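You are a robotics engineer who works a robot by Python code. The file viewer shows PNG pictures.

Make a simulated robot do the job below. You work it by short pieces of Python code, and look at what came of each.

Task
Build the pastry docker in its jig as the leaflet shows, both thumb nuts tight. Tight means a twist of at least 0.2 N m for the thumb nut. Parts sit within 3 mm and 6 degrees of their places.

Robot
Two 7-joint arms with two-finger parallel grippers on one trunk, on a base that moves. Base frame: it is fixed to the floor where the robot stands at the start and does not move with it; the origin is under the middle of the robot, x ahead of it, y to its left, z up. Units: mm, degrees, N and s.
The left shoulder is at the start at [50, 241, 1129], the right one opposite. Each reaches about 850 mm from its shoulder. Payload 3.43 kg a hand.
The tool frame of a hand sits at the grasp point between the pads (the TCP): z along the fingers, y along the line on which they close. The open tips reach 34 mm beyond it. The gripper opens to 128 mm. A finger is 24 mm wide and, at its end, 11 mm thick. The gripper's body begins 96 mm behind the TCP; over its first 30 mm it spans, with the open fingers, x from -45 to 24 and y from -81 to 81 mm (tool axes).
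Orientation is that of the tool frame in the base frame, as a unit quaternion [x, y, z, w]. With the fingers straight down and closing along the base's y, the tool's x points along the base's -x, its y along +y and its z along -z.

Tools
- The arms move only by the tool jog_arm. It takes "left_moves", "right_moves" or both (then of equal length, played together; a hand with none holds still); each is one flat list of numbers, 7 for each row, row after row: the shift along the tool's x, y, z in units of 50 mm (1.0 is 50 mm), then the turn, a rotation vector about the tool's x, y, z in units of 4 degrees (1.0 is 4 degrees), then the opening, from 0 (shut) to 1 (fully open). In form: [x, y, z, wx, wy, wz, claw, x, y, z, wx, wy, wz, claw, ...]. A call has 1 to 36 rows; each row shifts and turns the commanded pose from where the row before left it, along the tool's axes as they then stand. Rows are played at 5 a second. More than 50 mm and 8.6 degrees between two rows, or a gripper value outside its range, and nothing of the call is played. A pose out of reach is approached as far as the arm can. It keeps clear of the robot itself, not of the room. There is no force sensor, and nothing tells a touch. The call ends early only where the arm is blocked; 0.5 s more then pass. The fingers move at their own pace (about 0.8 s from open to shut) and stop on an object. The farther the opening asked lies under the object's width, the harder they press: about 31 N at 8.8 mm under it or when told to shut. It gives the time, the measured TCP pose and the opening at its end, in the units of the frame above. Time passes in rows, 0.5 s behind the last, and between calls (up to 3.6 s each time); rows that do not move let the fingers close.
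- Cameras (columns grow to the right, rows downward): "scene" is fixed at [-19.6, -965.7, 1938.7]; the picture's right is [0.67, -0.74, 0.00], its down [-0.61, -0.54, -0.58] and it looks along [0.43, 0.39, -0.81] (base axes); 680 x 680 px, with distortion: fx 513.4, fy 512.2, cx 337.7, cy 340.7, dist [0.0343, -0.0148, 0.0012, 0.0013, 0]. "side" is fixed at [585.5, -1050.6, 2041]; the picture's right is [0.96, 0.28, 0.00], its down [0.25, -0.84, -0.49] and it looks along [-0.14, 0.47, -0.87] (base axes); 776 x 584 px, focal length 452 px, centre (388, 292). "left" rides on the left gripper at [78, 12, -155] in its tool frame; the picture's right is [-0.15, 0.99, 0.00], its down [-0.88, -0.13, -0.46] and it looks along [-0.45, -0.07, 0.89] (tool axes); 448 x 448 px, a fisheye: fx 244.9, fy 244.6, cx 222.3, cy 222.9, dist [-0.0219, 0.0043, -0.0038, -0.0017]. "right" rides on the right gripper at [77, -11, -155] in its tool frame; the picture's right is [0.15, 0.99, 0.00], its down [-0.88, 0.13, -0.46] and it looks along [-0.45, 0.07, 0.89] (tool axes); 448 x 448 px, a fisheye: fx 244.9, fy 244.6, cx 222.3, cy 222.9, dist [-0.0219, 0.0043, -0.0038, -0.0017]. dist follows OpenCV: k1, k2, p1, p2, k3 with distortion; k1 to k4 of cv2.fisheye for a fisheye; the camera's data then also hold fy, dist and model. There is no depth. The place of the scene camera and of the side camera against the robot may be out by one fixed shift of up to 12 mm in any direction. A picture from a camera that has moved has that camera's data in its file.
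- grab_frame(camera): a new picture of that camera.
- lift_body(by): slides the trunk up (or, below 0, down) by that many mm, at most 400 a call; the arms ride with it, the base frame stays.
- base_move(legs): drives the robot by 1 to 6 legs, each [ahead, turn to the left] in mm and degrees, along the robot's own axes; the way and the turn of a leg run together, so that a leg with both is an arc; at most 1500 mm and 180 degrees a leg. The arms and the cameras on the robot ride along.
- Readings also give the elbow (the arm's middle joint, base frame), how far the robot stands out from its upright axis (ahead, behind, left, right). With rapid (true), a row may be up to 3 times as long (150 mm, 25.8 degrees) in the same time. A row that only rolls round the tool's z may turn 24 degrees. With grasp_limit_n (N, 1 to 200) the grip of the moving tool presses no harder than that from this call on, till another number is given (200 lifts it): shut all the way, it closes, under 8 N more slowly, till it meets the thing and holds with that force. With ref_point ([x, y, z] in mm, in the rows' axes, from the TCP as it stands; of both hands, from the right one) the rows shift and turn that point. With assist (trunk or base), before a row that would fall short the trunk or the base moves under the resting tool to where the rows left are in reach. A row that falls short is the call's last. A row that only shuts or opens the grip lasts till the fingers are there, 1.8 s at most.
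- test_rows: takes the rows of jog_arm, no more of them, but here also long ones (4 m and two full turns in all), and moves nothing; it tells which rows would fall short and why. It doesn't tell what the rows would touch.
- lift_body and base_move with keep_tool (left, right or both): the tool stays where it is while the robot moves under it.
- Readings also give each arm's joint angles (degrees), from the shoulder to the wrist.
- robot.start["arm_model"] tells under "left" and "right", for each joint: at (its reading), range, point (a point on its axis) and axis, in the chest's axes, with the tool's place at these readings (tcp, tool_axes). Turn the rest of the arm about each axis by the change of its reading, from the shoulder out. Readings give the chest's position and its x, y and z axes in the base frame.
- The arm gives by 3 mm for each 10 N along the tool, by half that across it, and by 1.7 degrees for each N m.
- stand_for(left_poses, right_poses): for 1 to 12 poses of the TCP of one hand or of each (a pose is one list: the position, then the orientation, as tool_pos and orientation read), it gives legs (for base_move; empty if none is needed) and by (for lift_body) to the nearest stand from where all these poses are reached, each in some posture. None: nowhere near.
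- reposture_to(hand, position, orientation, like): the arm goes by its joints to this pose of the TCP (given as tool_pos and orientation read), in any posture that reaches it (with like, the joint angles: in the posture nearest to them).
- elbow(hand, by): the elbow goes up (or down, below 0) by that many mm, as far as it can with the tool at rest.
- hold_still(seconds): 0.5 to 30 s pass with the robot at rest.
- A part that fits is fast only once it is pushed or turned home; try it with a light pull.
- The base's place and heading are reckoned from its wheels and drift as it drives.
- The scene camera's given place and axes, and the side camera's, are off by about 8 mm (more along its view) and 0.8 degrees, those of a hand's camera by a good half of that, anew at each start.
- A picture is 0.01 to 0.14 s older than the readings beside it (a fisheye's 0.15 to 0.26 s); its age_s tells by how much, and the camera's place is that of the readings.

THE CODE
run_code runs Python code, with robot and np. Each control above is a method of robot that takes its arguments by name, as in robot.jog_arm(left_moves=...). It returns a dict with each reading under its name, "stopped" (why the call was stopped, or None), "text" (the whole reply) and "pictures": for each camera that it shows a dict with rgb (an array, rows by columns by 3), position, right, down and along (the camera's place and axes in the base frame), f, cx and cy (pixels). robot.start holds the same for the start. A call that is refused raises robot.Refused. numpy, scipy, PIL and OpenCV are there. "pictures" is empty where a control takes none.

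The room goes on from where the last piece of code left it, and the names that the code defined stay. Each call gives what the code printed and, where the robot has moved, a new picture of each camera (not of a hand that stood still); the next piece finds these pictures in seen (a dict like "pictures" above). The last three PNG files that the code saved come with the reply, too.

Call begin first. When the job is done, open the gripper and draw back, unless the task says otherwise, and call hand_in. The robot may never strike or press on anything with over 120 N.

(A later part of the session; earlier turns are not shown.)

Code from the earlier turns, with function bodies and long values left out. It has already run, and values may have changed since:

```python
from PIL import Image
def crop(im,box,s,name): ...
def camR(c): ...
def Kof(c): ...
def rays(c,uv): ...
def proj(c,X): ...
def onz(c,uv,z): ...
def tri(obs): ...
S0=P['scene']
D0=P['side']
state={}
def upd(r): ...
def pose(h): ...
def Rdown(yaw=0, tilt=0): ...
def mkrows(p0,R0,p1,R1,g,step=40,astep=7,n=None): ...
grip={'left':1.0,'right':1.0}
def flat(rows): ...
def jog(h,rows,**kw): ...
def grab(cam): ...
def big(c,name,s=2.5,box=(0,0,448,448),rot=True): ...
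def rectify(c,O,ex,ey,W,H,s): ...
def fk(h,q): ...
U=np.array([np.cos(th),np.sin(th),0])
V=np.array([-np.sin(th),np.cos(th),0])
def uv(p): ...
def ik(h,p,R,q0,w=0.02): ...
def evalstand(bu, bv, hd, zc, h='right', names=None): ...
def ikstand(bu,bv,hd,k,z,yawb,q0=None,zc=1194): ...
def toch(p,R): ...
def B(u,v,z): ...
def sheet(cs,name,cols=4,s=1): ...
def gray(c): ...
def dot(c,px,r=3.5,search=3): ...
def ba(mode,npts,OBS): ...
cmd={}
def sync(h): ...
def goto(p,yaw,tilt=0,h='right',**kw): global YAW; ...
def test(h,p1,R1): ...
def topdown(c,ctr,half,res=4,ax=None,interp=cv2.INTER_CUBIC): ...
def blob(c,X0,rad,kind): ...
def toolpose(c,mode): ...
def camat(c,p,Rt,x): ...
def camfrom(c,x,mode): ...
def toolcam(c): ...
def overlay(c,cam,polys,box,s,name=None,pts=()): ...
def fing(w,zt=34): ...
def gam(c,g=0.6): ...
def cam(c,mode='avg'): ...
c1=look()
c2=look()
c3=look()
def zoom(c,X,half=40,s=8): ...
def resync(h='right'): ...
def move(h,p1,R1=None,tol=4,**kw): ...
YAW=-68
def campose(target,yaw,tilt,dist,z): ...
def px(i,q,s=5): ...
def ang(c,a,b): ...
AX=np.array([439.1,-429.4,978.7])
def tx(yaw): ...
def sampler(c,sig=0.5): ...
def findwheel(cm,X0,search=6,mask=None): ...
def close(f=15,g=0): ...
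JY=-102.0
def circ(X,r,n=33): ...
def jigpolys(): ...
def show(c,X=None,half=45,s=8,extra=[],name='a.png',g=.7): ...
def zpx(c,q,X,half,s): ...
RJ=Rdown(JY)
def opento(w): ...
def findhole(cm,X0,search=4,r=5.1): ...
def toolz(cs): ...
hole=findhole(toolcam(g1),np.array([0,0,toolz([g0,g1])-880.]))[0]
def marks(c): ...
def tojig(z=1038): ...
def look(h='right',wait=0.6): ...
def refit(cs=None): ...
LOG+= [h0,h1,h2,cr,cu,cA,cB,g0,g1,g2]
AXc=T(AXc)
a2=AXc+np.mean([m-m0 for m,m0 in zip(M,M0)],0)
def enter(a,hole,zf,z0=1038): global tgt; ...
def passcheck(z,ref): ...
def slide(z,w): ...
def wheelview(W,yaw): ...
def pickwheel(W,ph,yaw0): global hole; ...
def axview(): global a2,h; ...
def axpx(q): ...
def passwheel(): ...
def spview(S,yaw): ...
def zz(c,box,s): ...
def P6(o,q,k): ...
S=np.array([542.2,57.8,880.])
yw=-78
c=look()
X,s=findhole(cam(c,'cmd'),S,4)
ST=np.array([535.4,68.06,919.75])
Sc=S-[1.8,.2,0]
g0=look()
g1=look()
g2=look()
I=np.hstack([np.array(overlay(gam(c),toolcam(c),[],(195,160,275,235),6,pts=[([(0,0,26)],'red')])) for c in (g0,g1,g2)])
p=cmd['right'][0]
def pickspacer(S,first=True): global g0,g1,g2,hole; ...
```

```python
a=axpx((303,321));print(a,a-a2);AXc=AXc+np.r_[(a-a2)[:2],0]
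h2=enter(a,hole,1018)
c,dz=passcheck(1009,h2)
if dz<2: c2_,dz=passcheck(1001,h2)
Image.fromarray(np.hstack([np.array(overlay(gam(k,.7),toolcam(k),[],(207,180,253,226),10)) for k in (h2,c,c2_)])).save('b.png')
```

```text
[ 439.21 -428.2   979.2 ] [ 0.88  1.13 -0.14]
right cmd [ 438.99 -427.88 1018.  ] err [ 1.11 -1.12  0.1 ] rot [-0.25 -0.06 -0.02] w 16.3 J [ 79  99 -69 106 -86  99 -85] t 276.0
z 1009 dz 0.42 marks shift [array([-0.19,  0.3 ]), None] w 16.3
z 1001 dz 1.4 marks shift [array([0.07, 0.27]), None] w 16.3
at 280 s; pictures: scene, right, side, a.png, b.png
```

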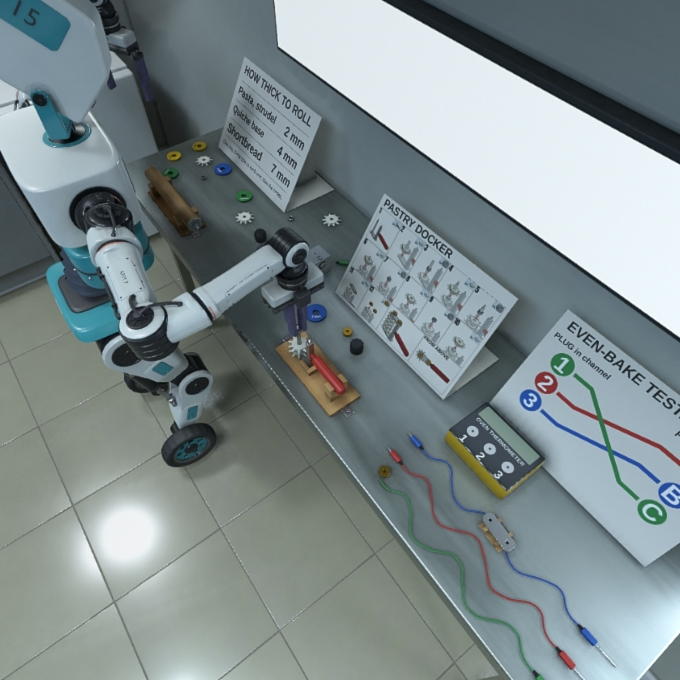

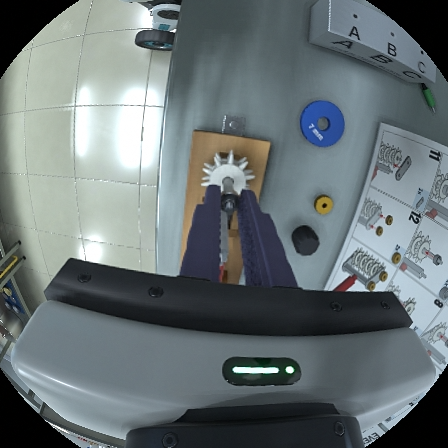

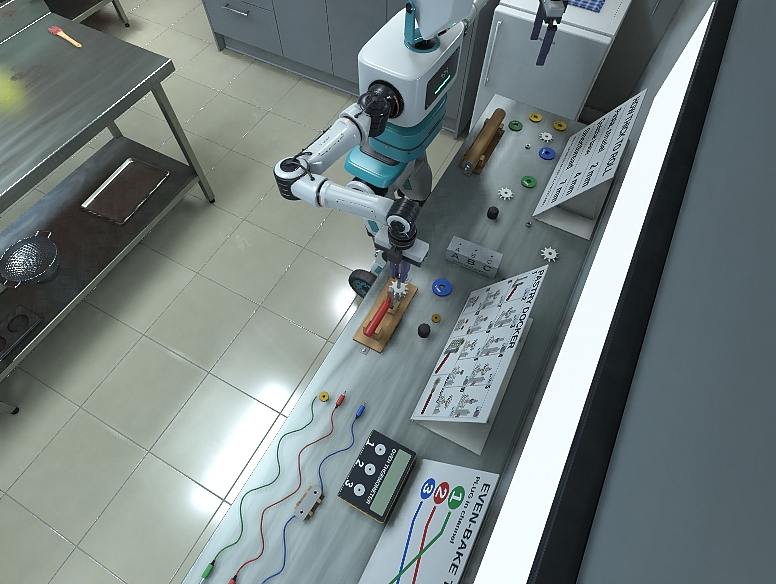

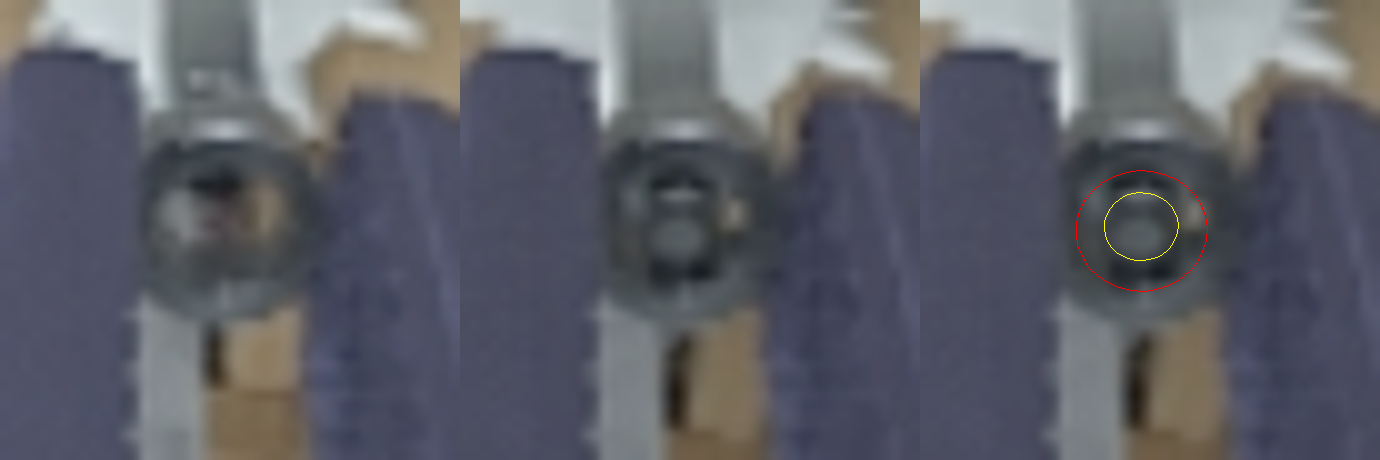

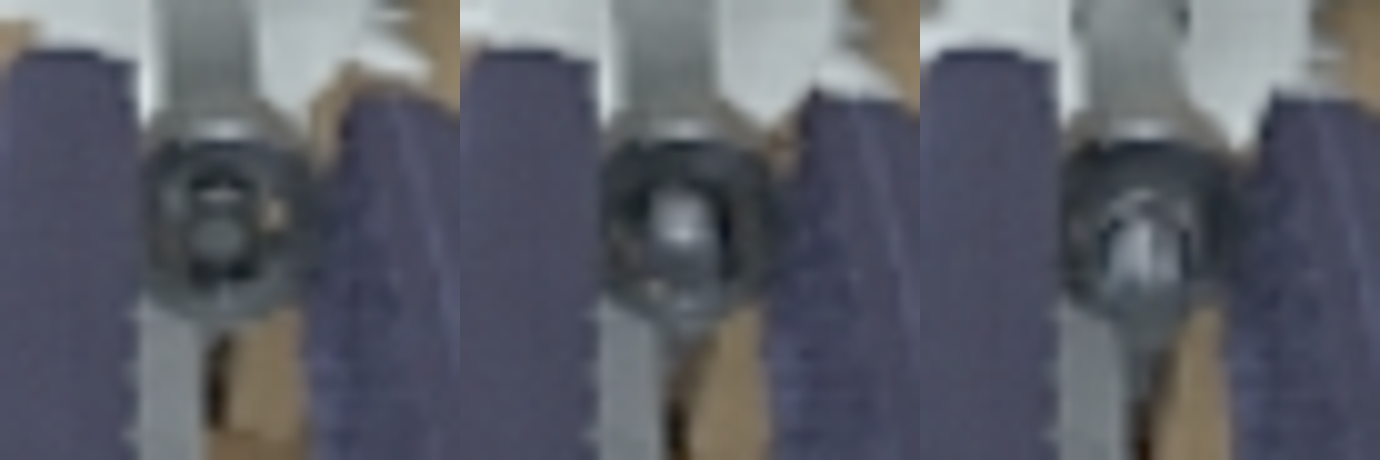

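```python
ra,rb,rc=slide(954.5,28)
c,W,ph=wheelview(np.array([683.9,43.5,881.3]),-75)
pickwheel(W,ph,-75)
axview()
```

```text
right cmd [ 438.99 -427.88  954.5 ] err [ 0.91 -1.52  0.1 ] rot [-0.23  0.11 -0.02] w 16.3 J [ 73 100 -76 107 -88  87 -86] t 283.3
width 28.3
right cmd [683.9  43.5 950. ] err [-0.4 -0.3  1.5] rot [-0.05 -0.25 -0.14] w 71.6 J [ 84  15 -85  94 -96  94 -41] t 294.2
[684.46  46.34 881.3 ] -15.861908795760485 32.750978150861364 dz [-0.98 -0.8   1.18]
yaw -87.86190879576048 [684.16  46.84 881.3 ] -16.451329366859017 35.049645196865754
dz 1.8321897997354313
width 55.1
[(array([-0.36,  0.09, 25.16]), np.float64(-0.5244099858072154), np.float64(35.36033989159247)), (array([-0.33,  0.08, 25.16]), np.float64(-2.0275616312133904), np.float64(29.565553019626826))] 55.1
right cmd [ 431.82 -463.64 1046.  ] err [-0.42 -3.16 -0.4 ] rot [-0.18 -0.14 -0.25] w 55.1 J [ 83  98 -69  98 -87 104 -92] t 310.1
right cmd [ 431.82 -463.64 1038.  ] err [ 0.58 -2.26  0.1 ] rot [ 0.    0.   -0.02] w 55.1 J [ 82  98 -70  98 -87 102 -92] t 310.8
marks [array([ 0.16, -0.79,  0.  ]), array([ 0.26, -0.53,  0.  ])] a2 [ 439.28 -428.99  979.34]
at 311 s; pictures: scene, right, side, a.png, b.png
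```

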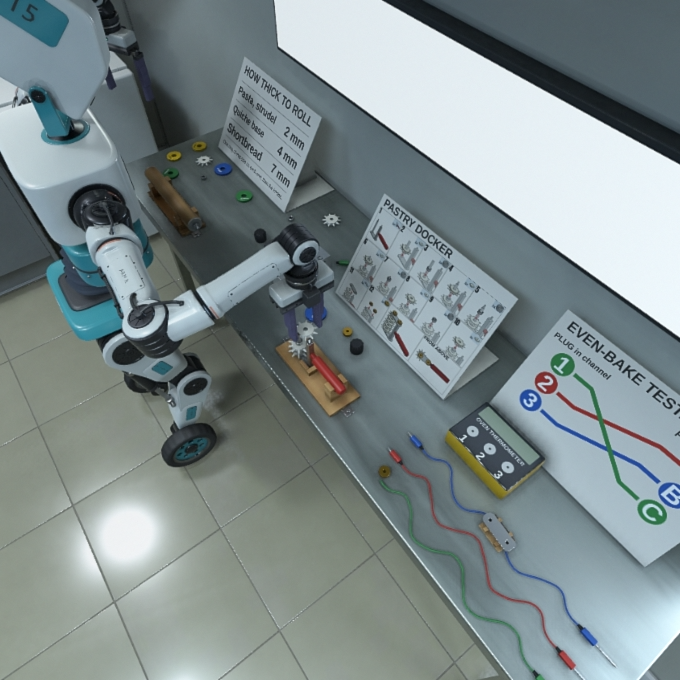

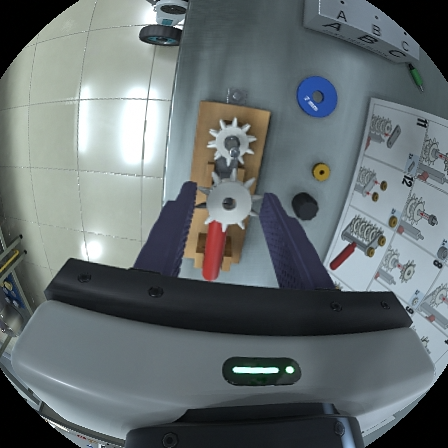

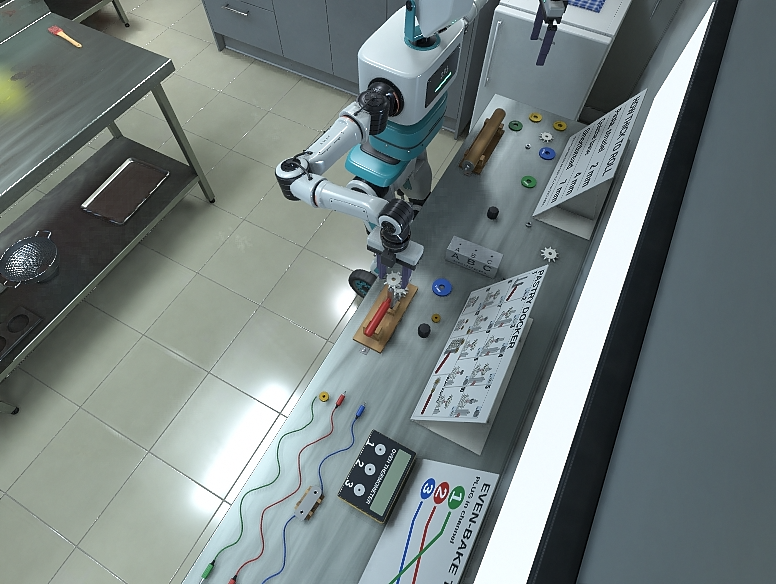

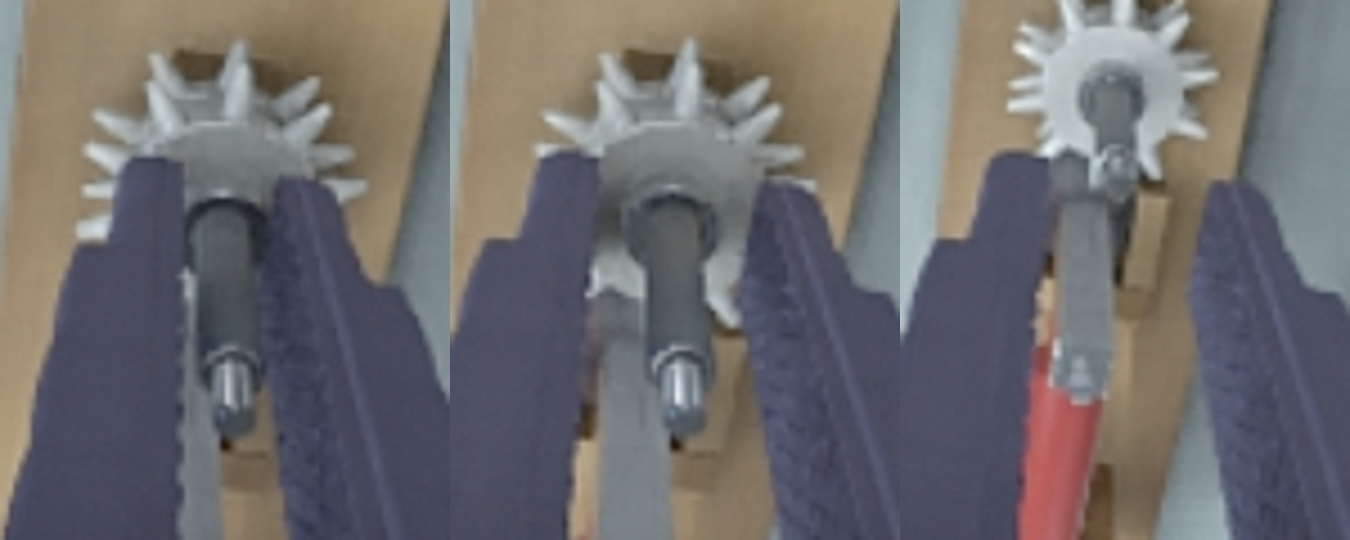

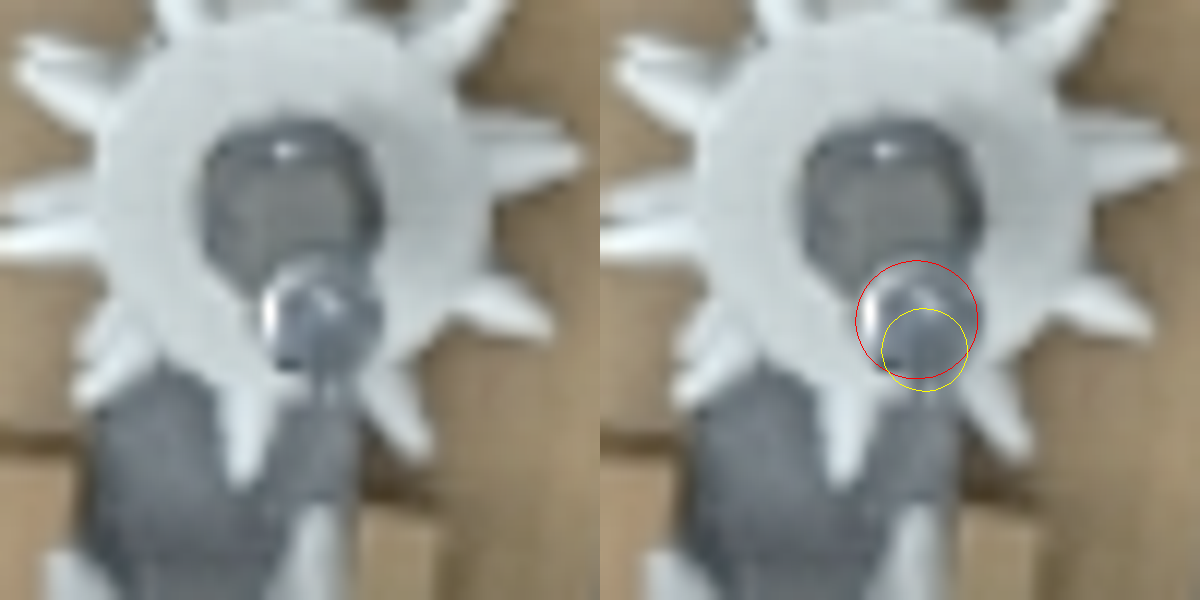

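```python
a=axpx((318,317));print(a-a2)
h2=enter(a,hole,1016.5);import shutil;shutil.copy('a.png','b.png')
passwheel()
ra,rb,rc=slide(963,70)
for k in (ra,rb): print(findwheel(toolcam(k),hole,3))
X,e=tri([(cam(c3),(400,104)),(cam(c2),(428,100)),(cam(c1),(399,260))]);print('card corner',X,uv(X),e)
X,e=tri([(S0,(244.5,57)),(D0,(646,90))]);print('card far top',X,uv(X),e)
X,e=tri([(S0,(322,117)),(D0,(621,168))]);print('card near top',X,uv(X),e)
X,e=tri([(S0,(285,212)),(D0,(533,216))]);print('card near bottom',X,uv(X),e)
```

```text
[ 0.13  0.16 -0.14]
right cmd [ 439.4  -428.49 1016.5 ] err [ 0.6  -2.01  0.3 ] rot [ 0.    0.   -0.02] w 55.1 J [ 80  99 -71 106 -86  98 -86] t 315.6
z 1008 dz 0.25 marks shift [array([0.08, 0.09]), None] w 55.1
[-0.2   0.16  0.  ]
right cmd [ 439.4  -428.49  963.  ] err [ 0.4  -1.41 -0.5 ] rot [ 0.    0.   -0.02] w 55.1 J [ 75 100 -76 107 -88  88 -86] t 321.1
width 70.0
(array([-0.25,  0.21, 25.16]), np.float64(-1.2833361464106685), np.float64(13.46728704014531))
(array([ 0.36,  0.1 , 25.16]), np.float64(-0.21415600749245764), np.float64(16.95344868184818))
card corner [788.59 -28.41 869.87] [775.03 148.37 869.87] [0.96 1.14 1.95]
card far top [ 995.4   327.63 1153.06] [ 897.13  541.58 1153.06] [4.65 4.65]
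card near top [ 931.36  -45.34 1152.47] [ 917.98  163.73 1152.47] [9.81 9.81]
card near bottom [769.19 -44.92 912.45] [759.8  127.94 912.45] [0.7 0.7]
at 326 s; pictures: scene, right, side, b.png, a.png
```

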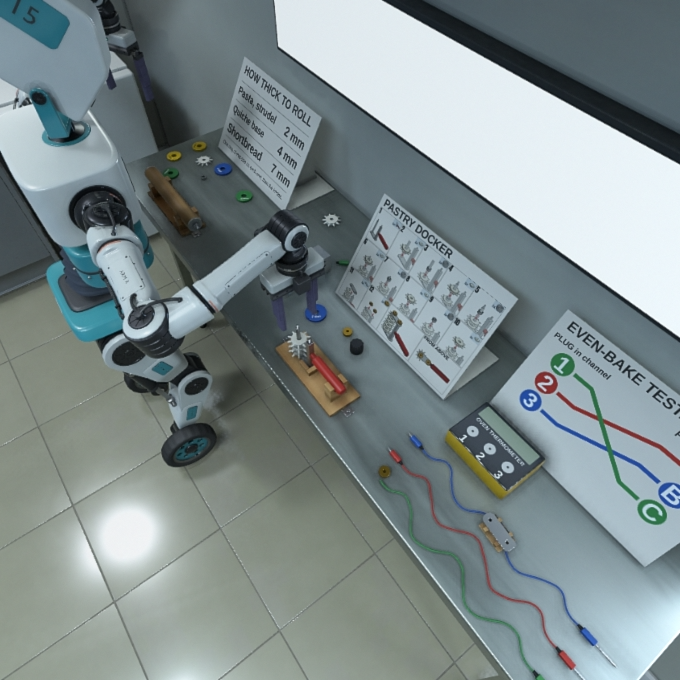

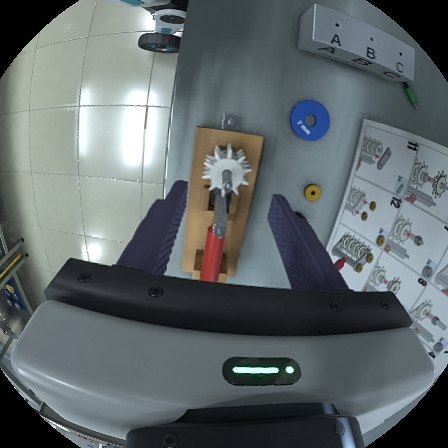

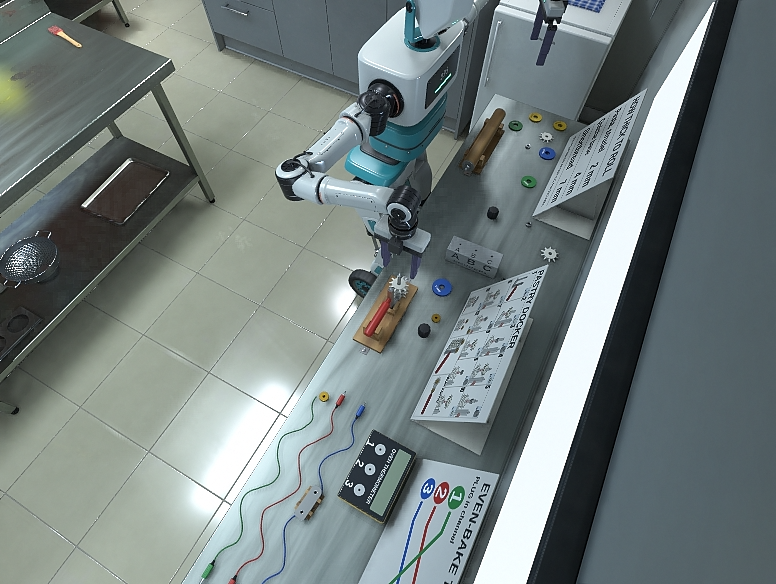

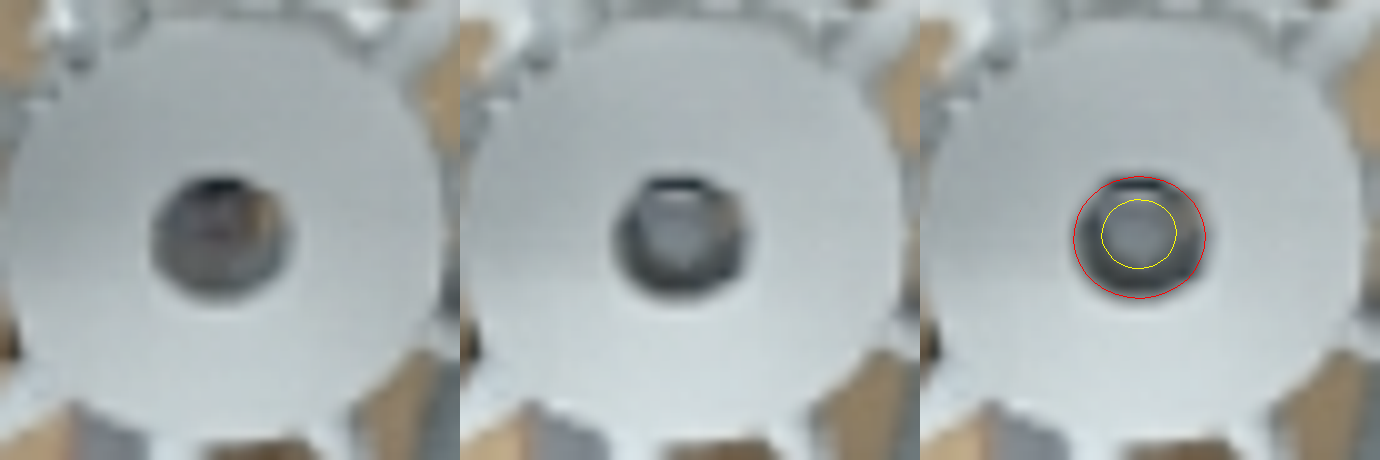

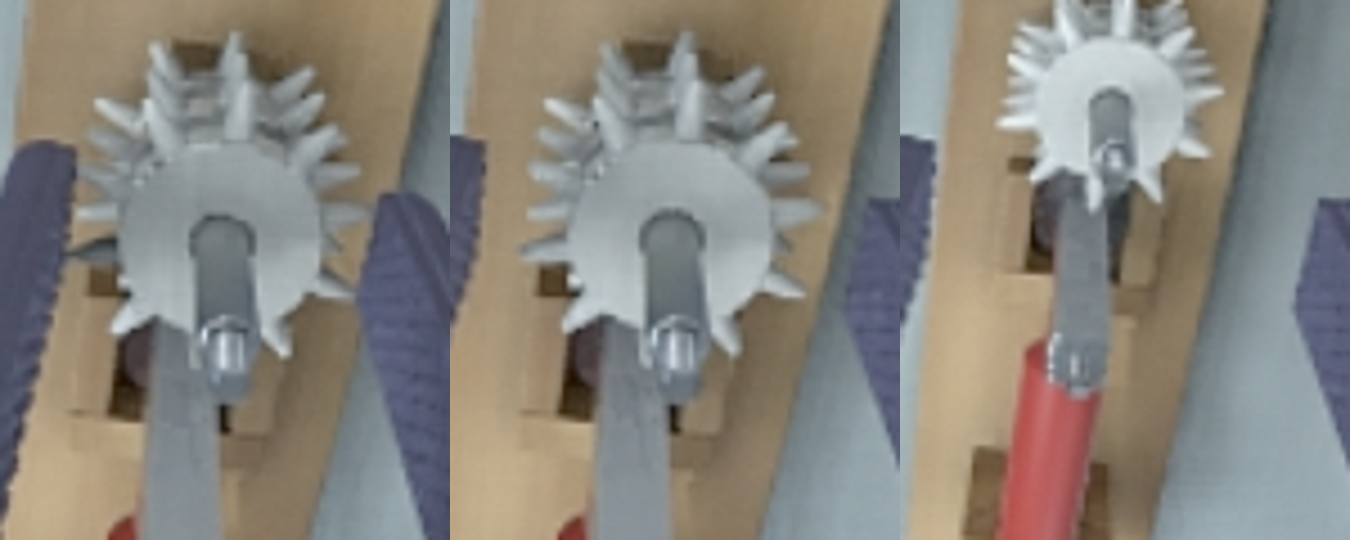

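```python
c,S=spview(np.array([775,-64,880]),-115)
print(uv(S))
```

```text
right cmd [775. -64. 965.] err [-0.1 -1.   0.5] rot [ 0.19  0.12 -0.  ] w 36.0 J [ 85  18 -81  71 -97  95 -28] t 331.5
[775.7  -62.09 880.  ] 9.480406961826207 dz [-0.07 -1.26  0.51]
[769.98 112.66 880.  ]
at 332 s; pictures: scene, right, side
```

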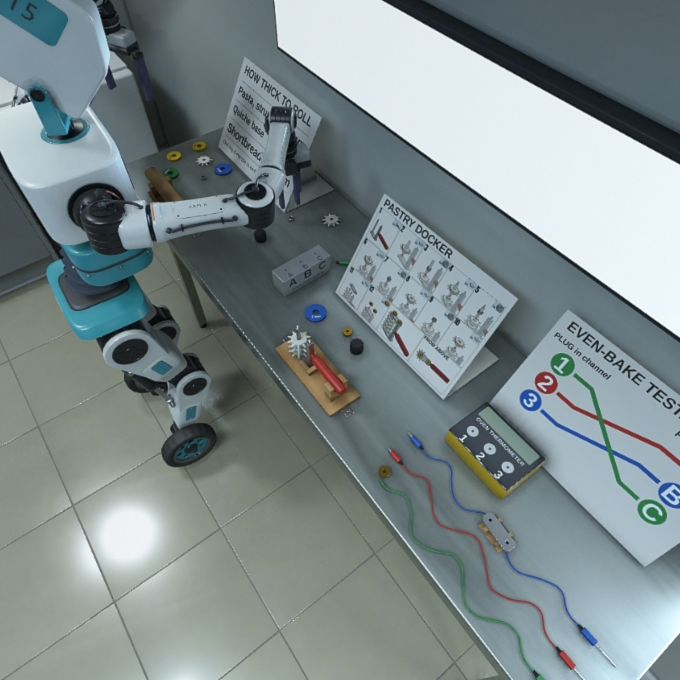

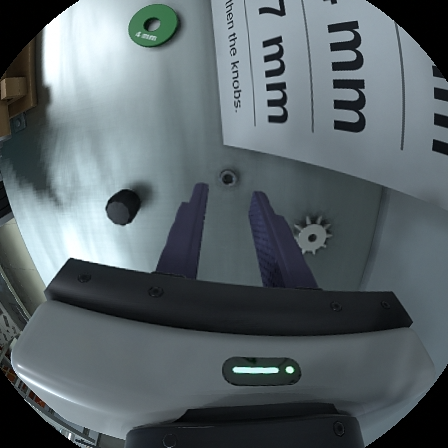

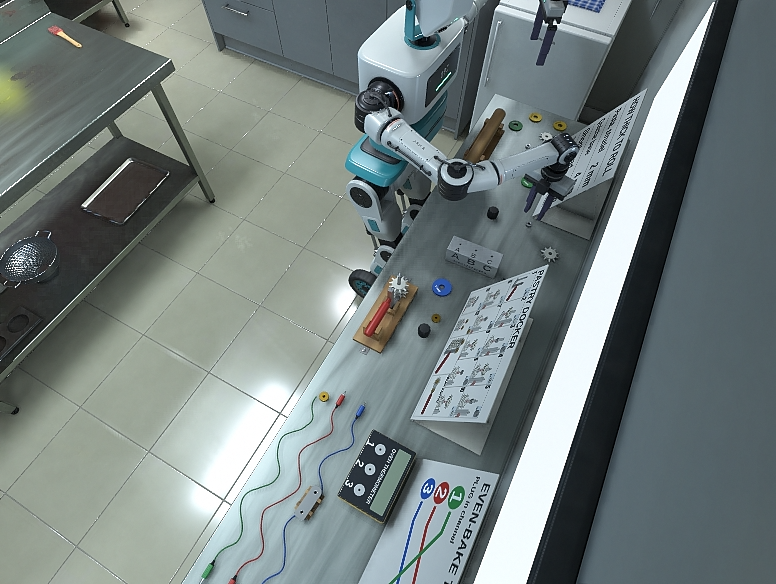

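```python
cm=cam(c)
for q in [(224,146),(300,161),(380,184),(445,207)]:
    d=rays(cm,q)[0];t=(148.4-cm['position']@V)/(d@V);print(uv(cm['position']+t*d))
print('cam',uv(cm['position']))
```

```text
[768.98 148.4  895.04]
[819.1  148.4  967.02]
[ 850.96  148.4  1015.97]
[ 874.52  148.4  1047.23]
cam [ 769.65  184.63 1121.95]
at 332 s; pictures: none, as the robot has not moved
```

```python
move('right',cmd['right'][0],g=30/128,n=1,quiet=True)
pickspacer(S)
axview()
```

```text
[776.24 -62.34 880.  ] 8.886153813454596
dz 0.7893897164116197
width 17.0
[(array([ 0.13, -0.34, 26.75]), np.float64(8.992851855059188)), (array([ 0.13,  0.72, 26.75]), np.float64(6.345772478019619))] 17.0
right cmd [ 431.82 -463.64 1046.  ] err [-0.32 -0.76  1.6 ] rot [-0.07  0.09 -0.34] w 17.0 J [ 81  98 -66  97 -87 105 -92] t 348.4
right cmd [ 431.82 -463.64 1038.  ] err [ 0.58 -0.66  1.  ] rot [-0.06  0.25 -0.34] w 17.0 J [ 80  98 -67  98 -87 103 -92] t 349.2
marks [array([ 0.17, -0.34,  0.  ]), array([ 0.66, -0.11,  0.  ])] a2 [ 439.48 -428.55  979.34]
at 350 s; pictures: scene, right, side, c.png, b.png
```

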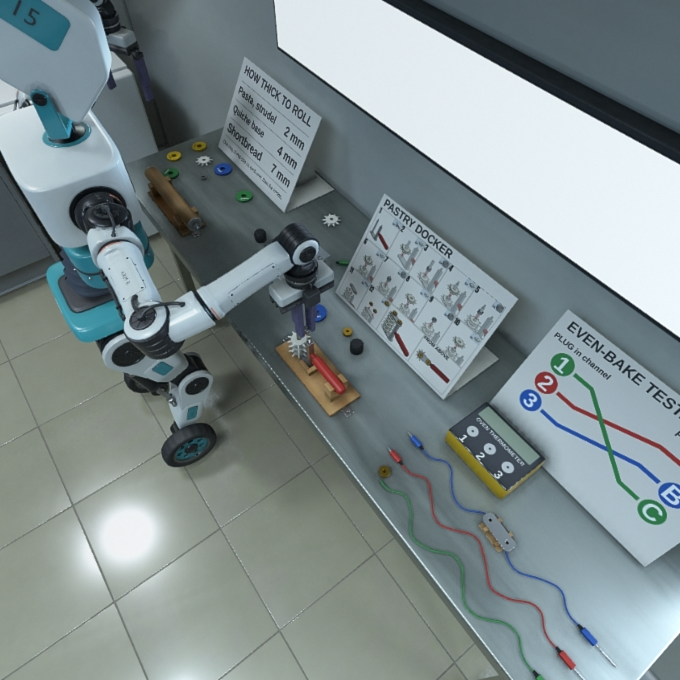

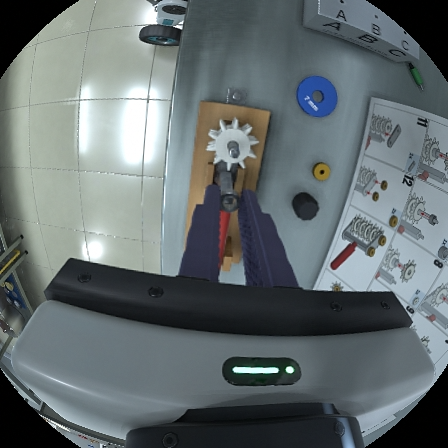

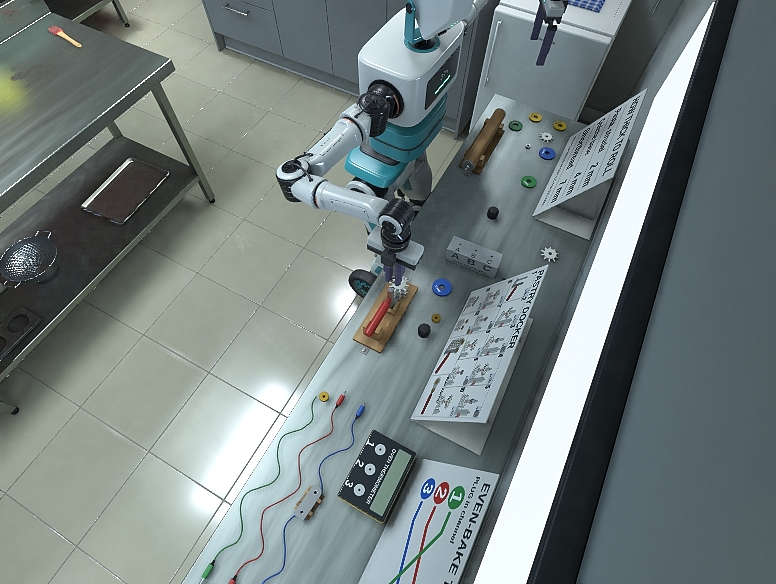

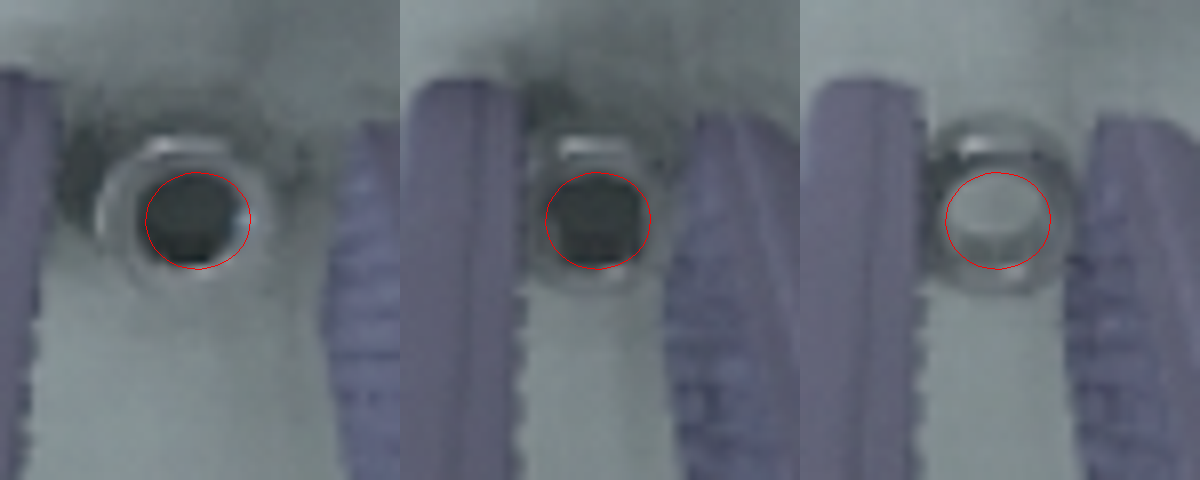

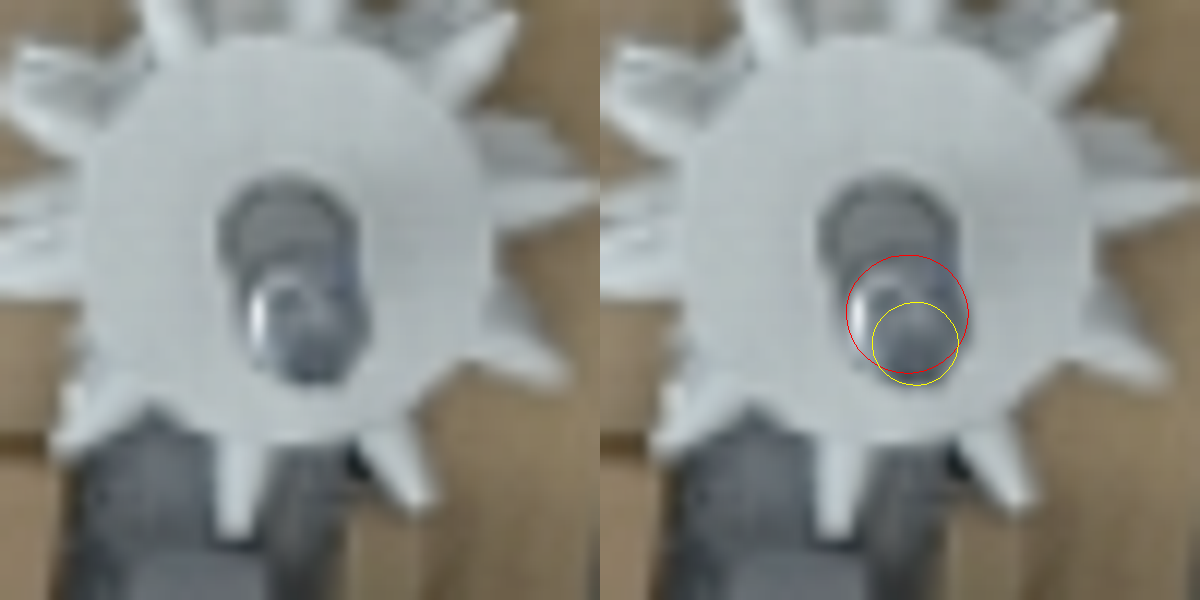

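```python
a=axpx((308,317));hole[1]=.5
h2=enter(a,hole,1018)
c,dz=passcheck(1009,h2);assert dz<2.2
c2_,dz=passcheck(1001,h2);assert dz<2.2
Image.fromarray(np.hstack([np.array(overlay(gam(k,.7),toolcam(k),[],(207,180,253,226),10)) for k in (h2,c,c2_)])).save('b.png')
ra,rb,rc=slide(974,28)
cm=cam(c3);W4=findwheel(cm,np.r_[onz(cm,(424,191),881.3)[:2],881.3],3);print(W4,uv(W4[0]))
W4=W4[0]
def testpath(h,wps):
    p0,R0_=cmd[h];rows=[]
    for p,R in wps:
        rows+=mkrows(p0,R0_,np.array(p,float),R,grip[h],step=70,astep=15);p0,R0_=np.array(p,float),R
    return robot.test_rows(**{h+'_moves':flat(rows)})['text']
print(testpath('right',[(B(540,-130,1045),Rdown(-100)),(np.r_[W4[:2],1010],Rdown(-100)),(np.r_[W4[:2],906],Rdown(-100))]))
```

```text
right cmd [ 439.03 -428.85 1018.  ] err [ 0.47 -1.55  0.  ] rot [-0.07  0.09 -0.34] w 17.0 J [ 78  99 -68 106 -86  99 -85] t 353.7
z 1009 dz 1.2 marks shift [array([0.44, 0.5 ]), None] w 17.0
z 1001 dz 0.47 marks shift [array([0.33, 0.6 ]), None] w 17.0
right cmd [ 439.03 -428.85  974.  ] err [ 1.37 -1.25 -1.1 ] rot [-0.06  0.25 -0.34] w 17.0 J [ 75 100 -73 107 -87  91 -86] t 360.2
width 27.9
(array([ 854.25, -161.47,  881.3 ]), np.float64(-14.494195894296624), np.float64(22.85983982137693)) [868.73  33.32 881.3 ]
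every row is in reach
at 365 s; pictures: scene, right, side, b.png, a.png
```

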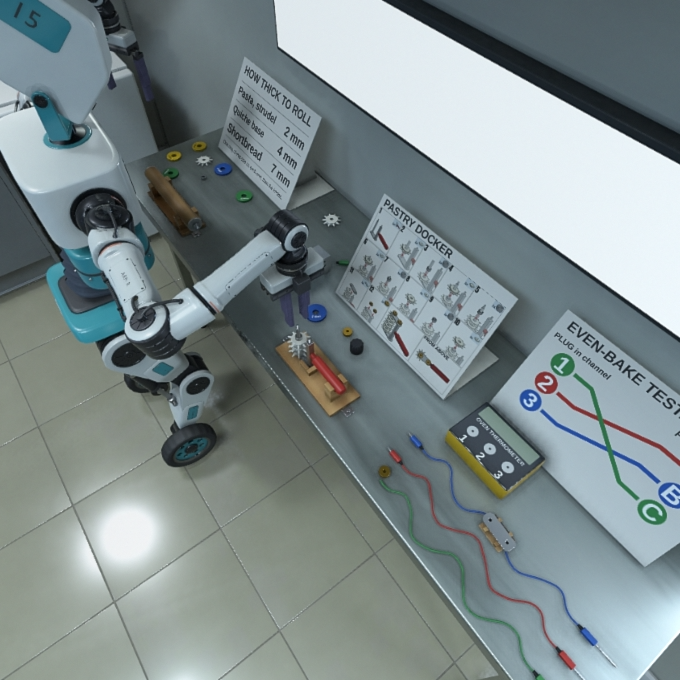

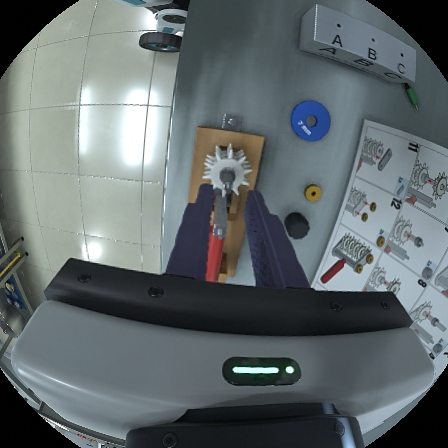

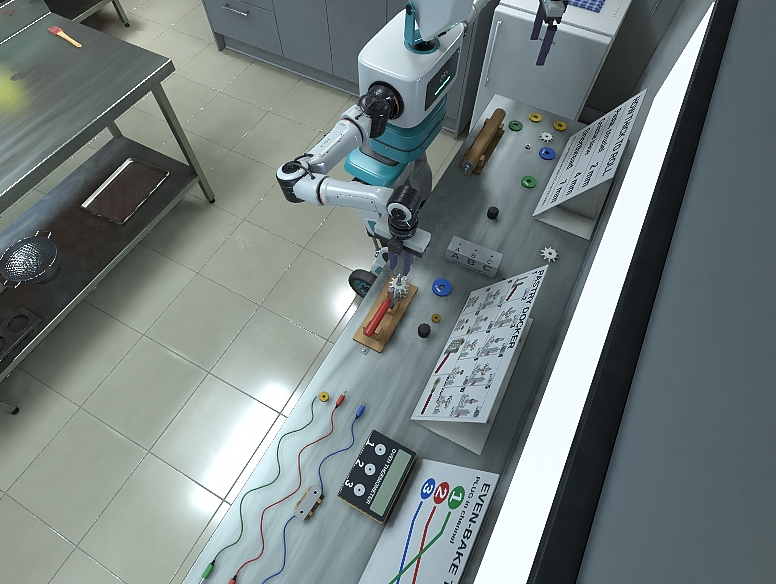

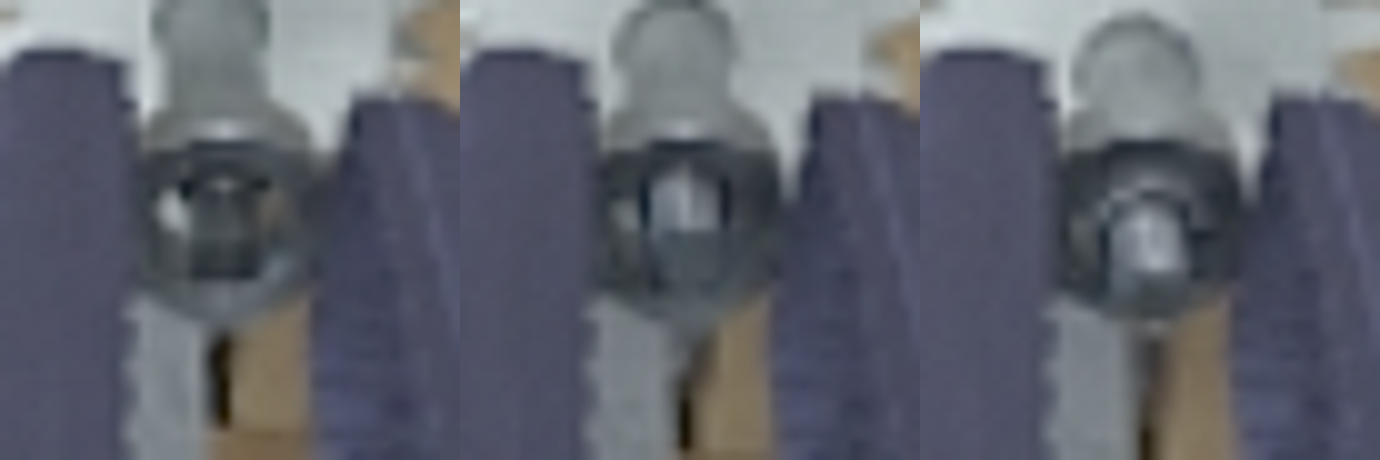

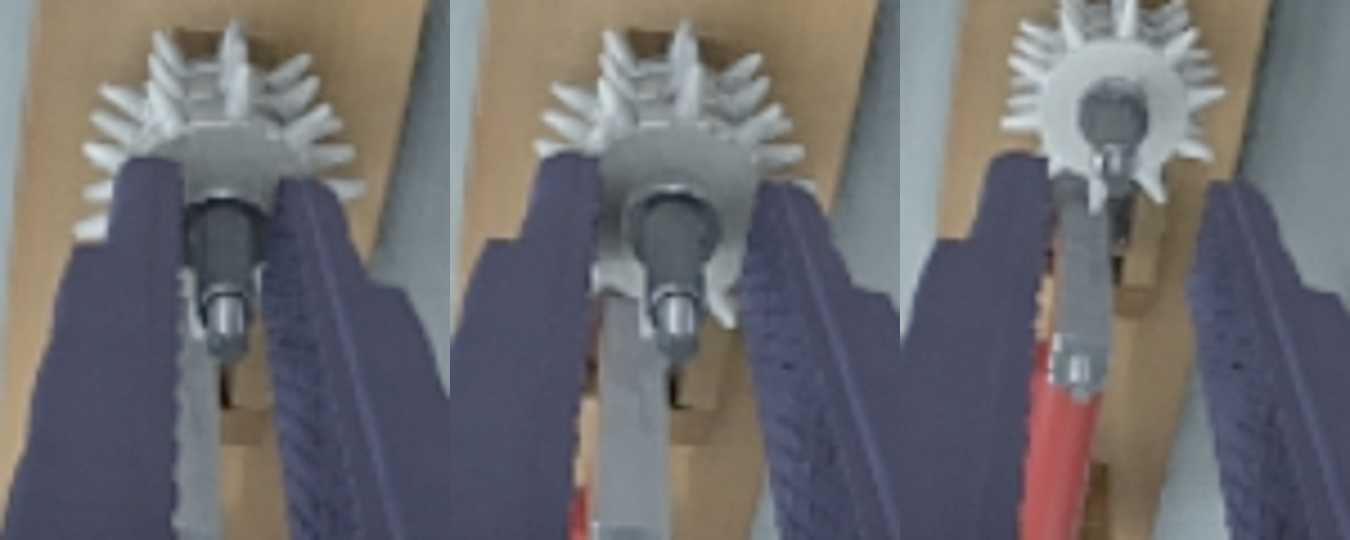

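```python
goto(B(540,-130,1060),-100,step=30)
def basemove(legs):
    global YAW,LOG
    h0_=state['robot x, y, heading'][2]
    r=upd(robot.base_move(legs=legs));print(r['stopped'])
    r=upd(robot.hold_still(seconds=2));print(state['robot x, y, heading'],state['chest position'],state['right_tool_pos'])
    YAW+=state['robot x, y, heading'][2]-h0_
    LOG=[];c=resync();c['cp'],c['cR']=cmd['right'];sync('left');return c
c=basemove([[0,24]]);print(YAW)
print(testpath('right',[(B(600,-100,1045),Rdown(-90)),(np.r_[AX[:2],1046]-tx(JY)*35,RJ),(np.r_[AX[:2],1036],RJ),(np.r_[AX[:2],980],RJ)]))
print(testpath('right',[(B(620,200,1045),Rdown(-50)),(B(672,517,1020),Rdown(-20)),(B(672,517,906),Rdown(-20))]))
```

```text
right cmd [ 497.35 -247.27 1060.  ] err [ 0.35 -2.13 -1.6 ] rot [-0.09 -0.07  0.18] w 27.9 J [ 79  79 -57 126 -78 110 -46] t 366.8
None
[265.5, 165.9, 9.1] [267.8, 166.6, 1193.0] [644.6, -121.3, 1058.0]
-76.3
every row is in reach
every row is in reach
at 371 s; pictures: scene, right, left, side
```

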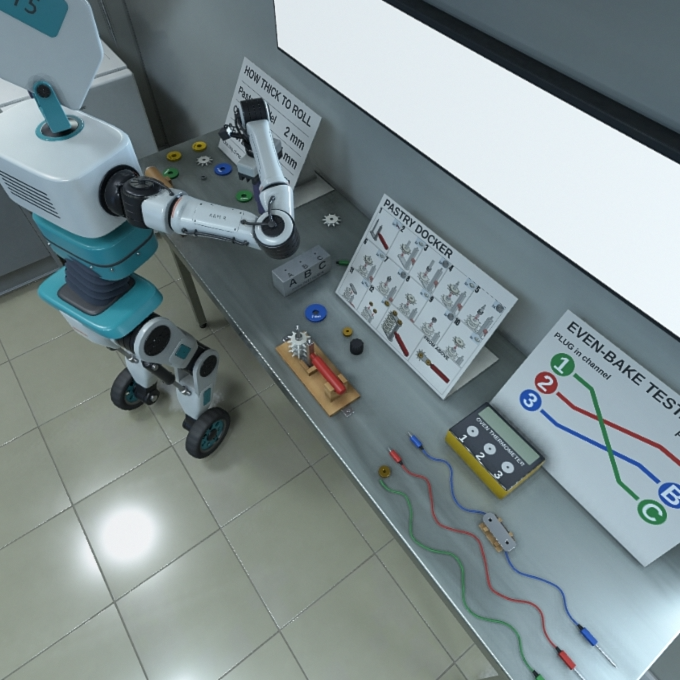

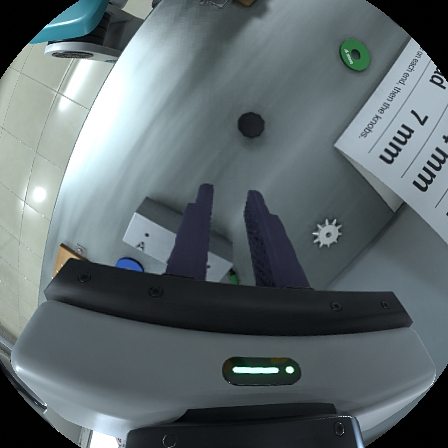

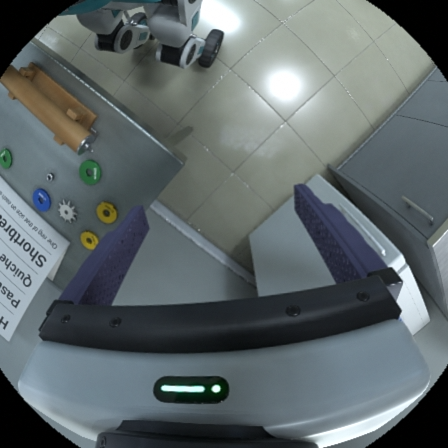

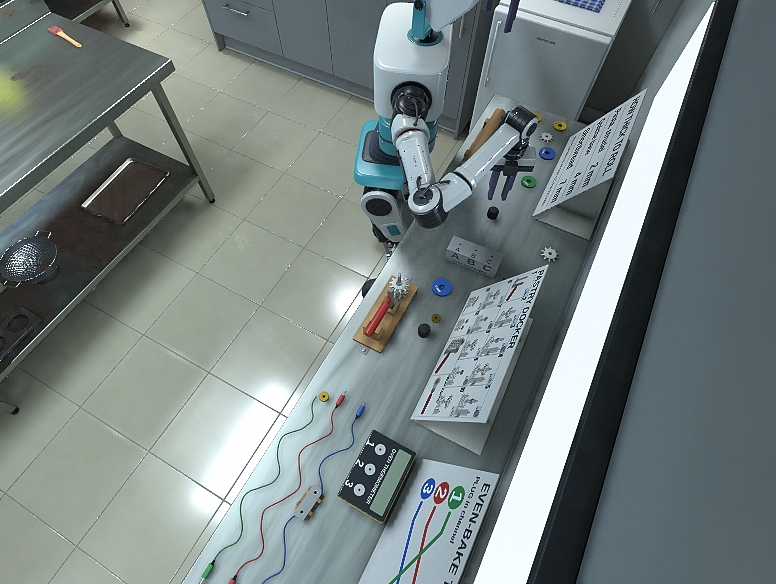

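```python
print(findwheel(cam(c),W4,8),W4)
VIA=B(600,-110,1045)
def tojig(z=1038):
    p=cmd['right'][0];move('right',np.r_[p[:2],1010],step=25,quiet=True,tol=6)
    move('right',VIA,Rdown((YAW+JY)/2),step=30,quiet=True,tol=6)
    goto(np.r_[AX[:2],1046]-tx(JY)*35,JY,step=25,tol=6)
    move('right',np.r_[AX[:2],z]-tx(JY)*35,step=5,tol=6)
    return look()
goto(B(720,30,1030),-14.5,g=72/128,step=30);c=look()
print(findwheel(cam(c),W4,8))
goto(np.r_[W4[:2],1000],-14.5,step=20);c=look()
X,ph,s=findwheel(cam(c,'cmd'),W4,8);print(X,ph,s)
goto(np.r_[X[:2],950],-14.5,step=12);c=look()
W,ph,s=findwheel(cam(c,'cmd'),X,4);print(W,ph,s)
```

```text
(array([ 851.55, -163.85,  881.3 ]), np.float64(-15.107645902097179), np.float64(21.74276824512293)) [ 854.25 -161.47  881.3 ]
right cmd [ 708.53 -131.5  1030.  ] err [ 0.57  1.2  -0.5 ] rot [ 0.11 -0.01  0.25] w 71.7 J [  74   73  -57  114  -87  108 -117] t 373.5
(array([ 852.01, -163.91,  881.3 ]), np.float64(-15.037470884677129), np.float64(23.671005113148873))
right cmd [ 854.25 -161.47 1000.  ] err [0.75 0.07 0.3 ] rot [0.14 0.21 0.14] w 71.7 J [  78   54  -62   74 -102  105 -140] t 376.1
[ 852.5  -163.95  881.3 ] -15.174990829033879 28.92677540430736
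right cmd [ 852.5  -163.95  950.  ] err [-0.1  -1.65  0.4 ] rot [0.   0.   0.02] w 71.7 J [  72   55  -64   75 -103   98 -140] t 378.0
[ 852.5  -163.13  881.3 ] -15.096201681061348 34.11396535738996
at 379 s; pictures: scene, right, side
```

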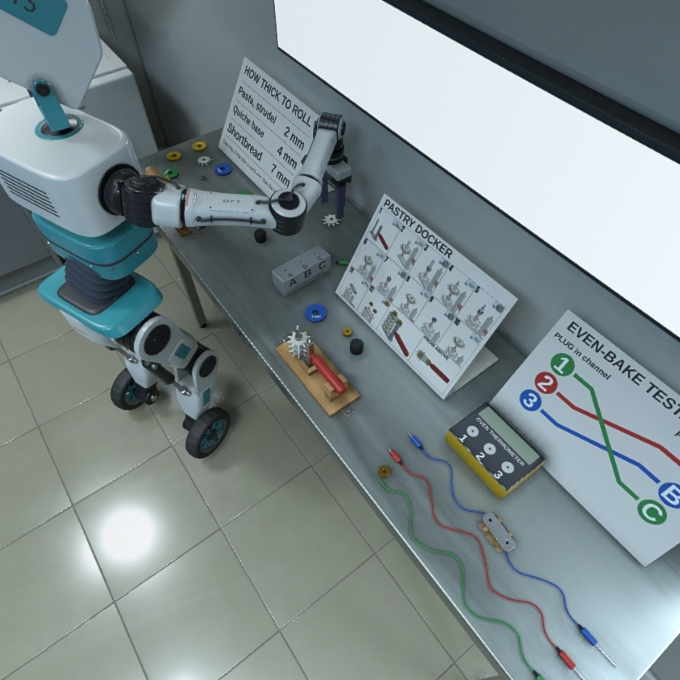

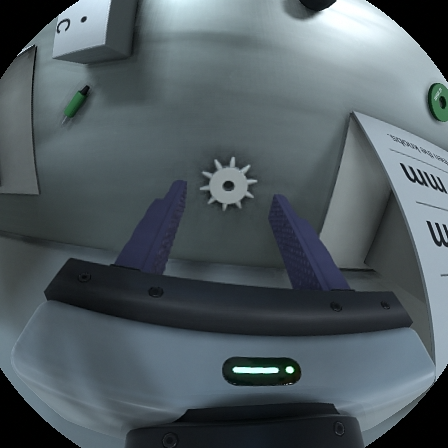

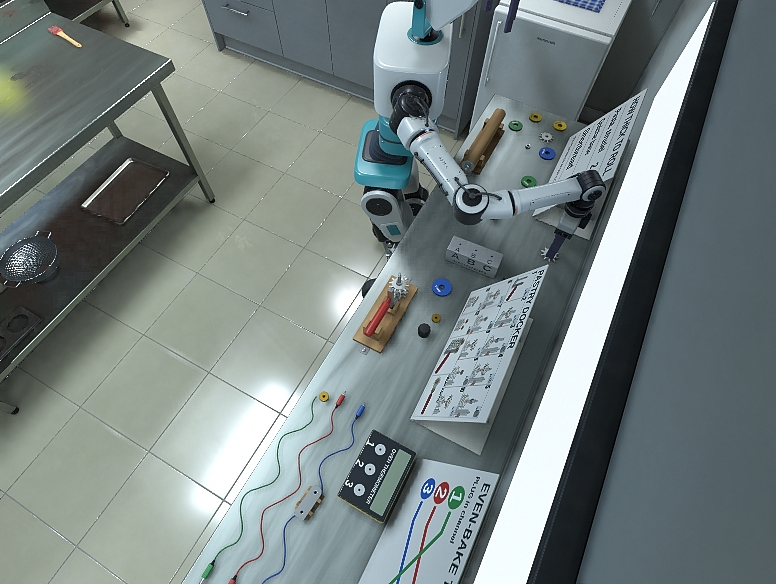

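```python
pickwheel(W,ph,-15)
move('right',B(780,20,1000),step=20,quiet=True)
axview()
```

```text
yaw -15.096201681061345 [ 853.71 -163.5   881.3 ] -15.343604217888203 31.973849255809426
dz 0.5214711976581157
width 54.6
[(array([ 0.36,  0.25, 24.58]), np.float64(0.5352110187943071), np.float64(30.618821609864305)), (array([ 0.46,  0.4 , 24.58]), np.float64(0.6188556884323458), np.float64(29.226863868561946))] 54.6
right cmd [ 431.82 -463.64 1046.  ] err [ 1.58 -0.46 -1.1 ] rot [-0.32  0.03  0.14] w 54.6 J [  76  140  -74  102  -79   95 -105] t 394.5
right cmd [ 431.82 -463.64 1038.  ] err [ 0.58 -1.26 -0.4 ] rot [-0.48  0.05  0.23] w 54.6 J [  77  140  -75  102  -79   94 -105] t 395.2
marks [array([-2.91, -2.37,  0.  ]), array([-4.04, -2.41, -0.  ])] a2 [ 435.59 -430.71  979.34]
at 396 s; pictures: scene, right, side, b.png
```

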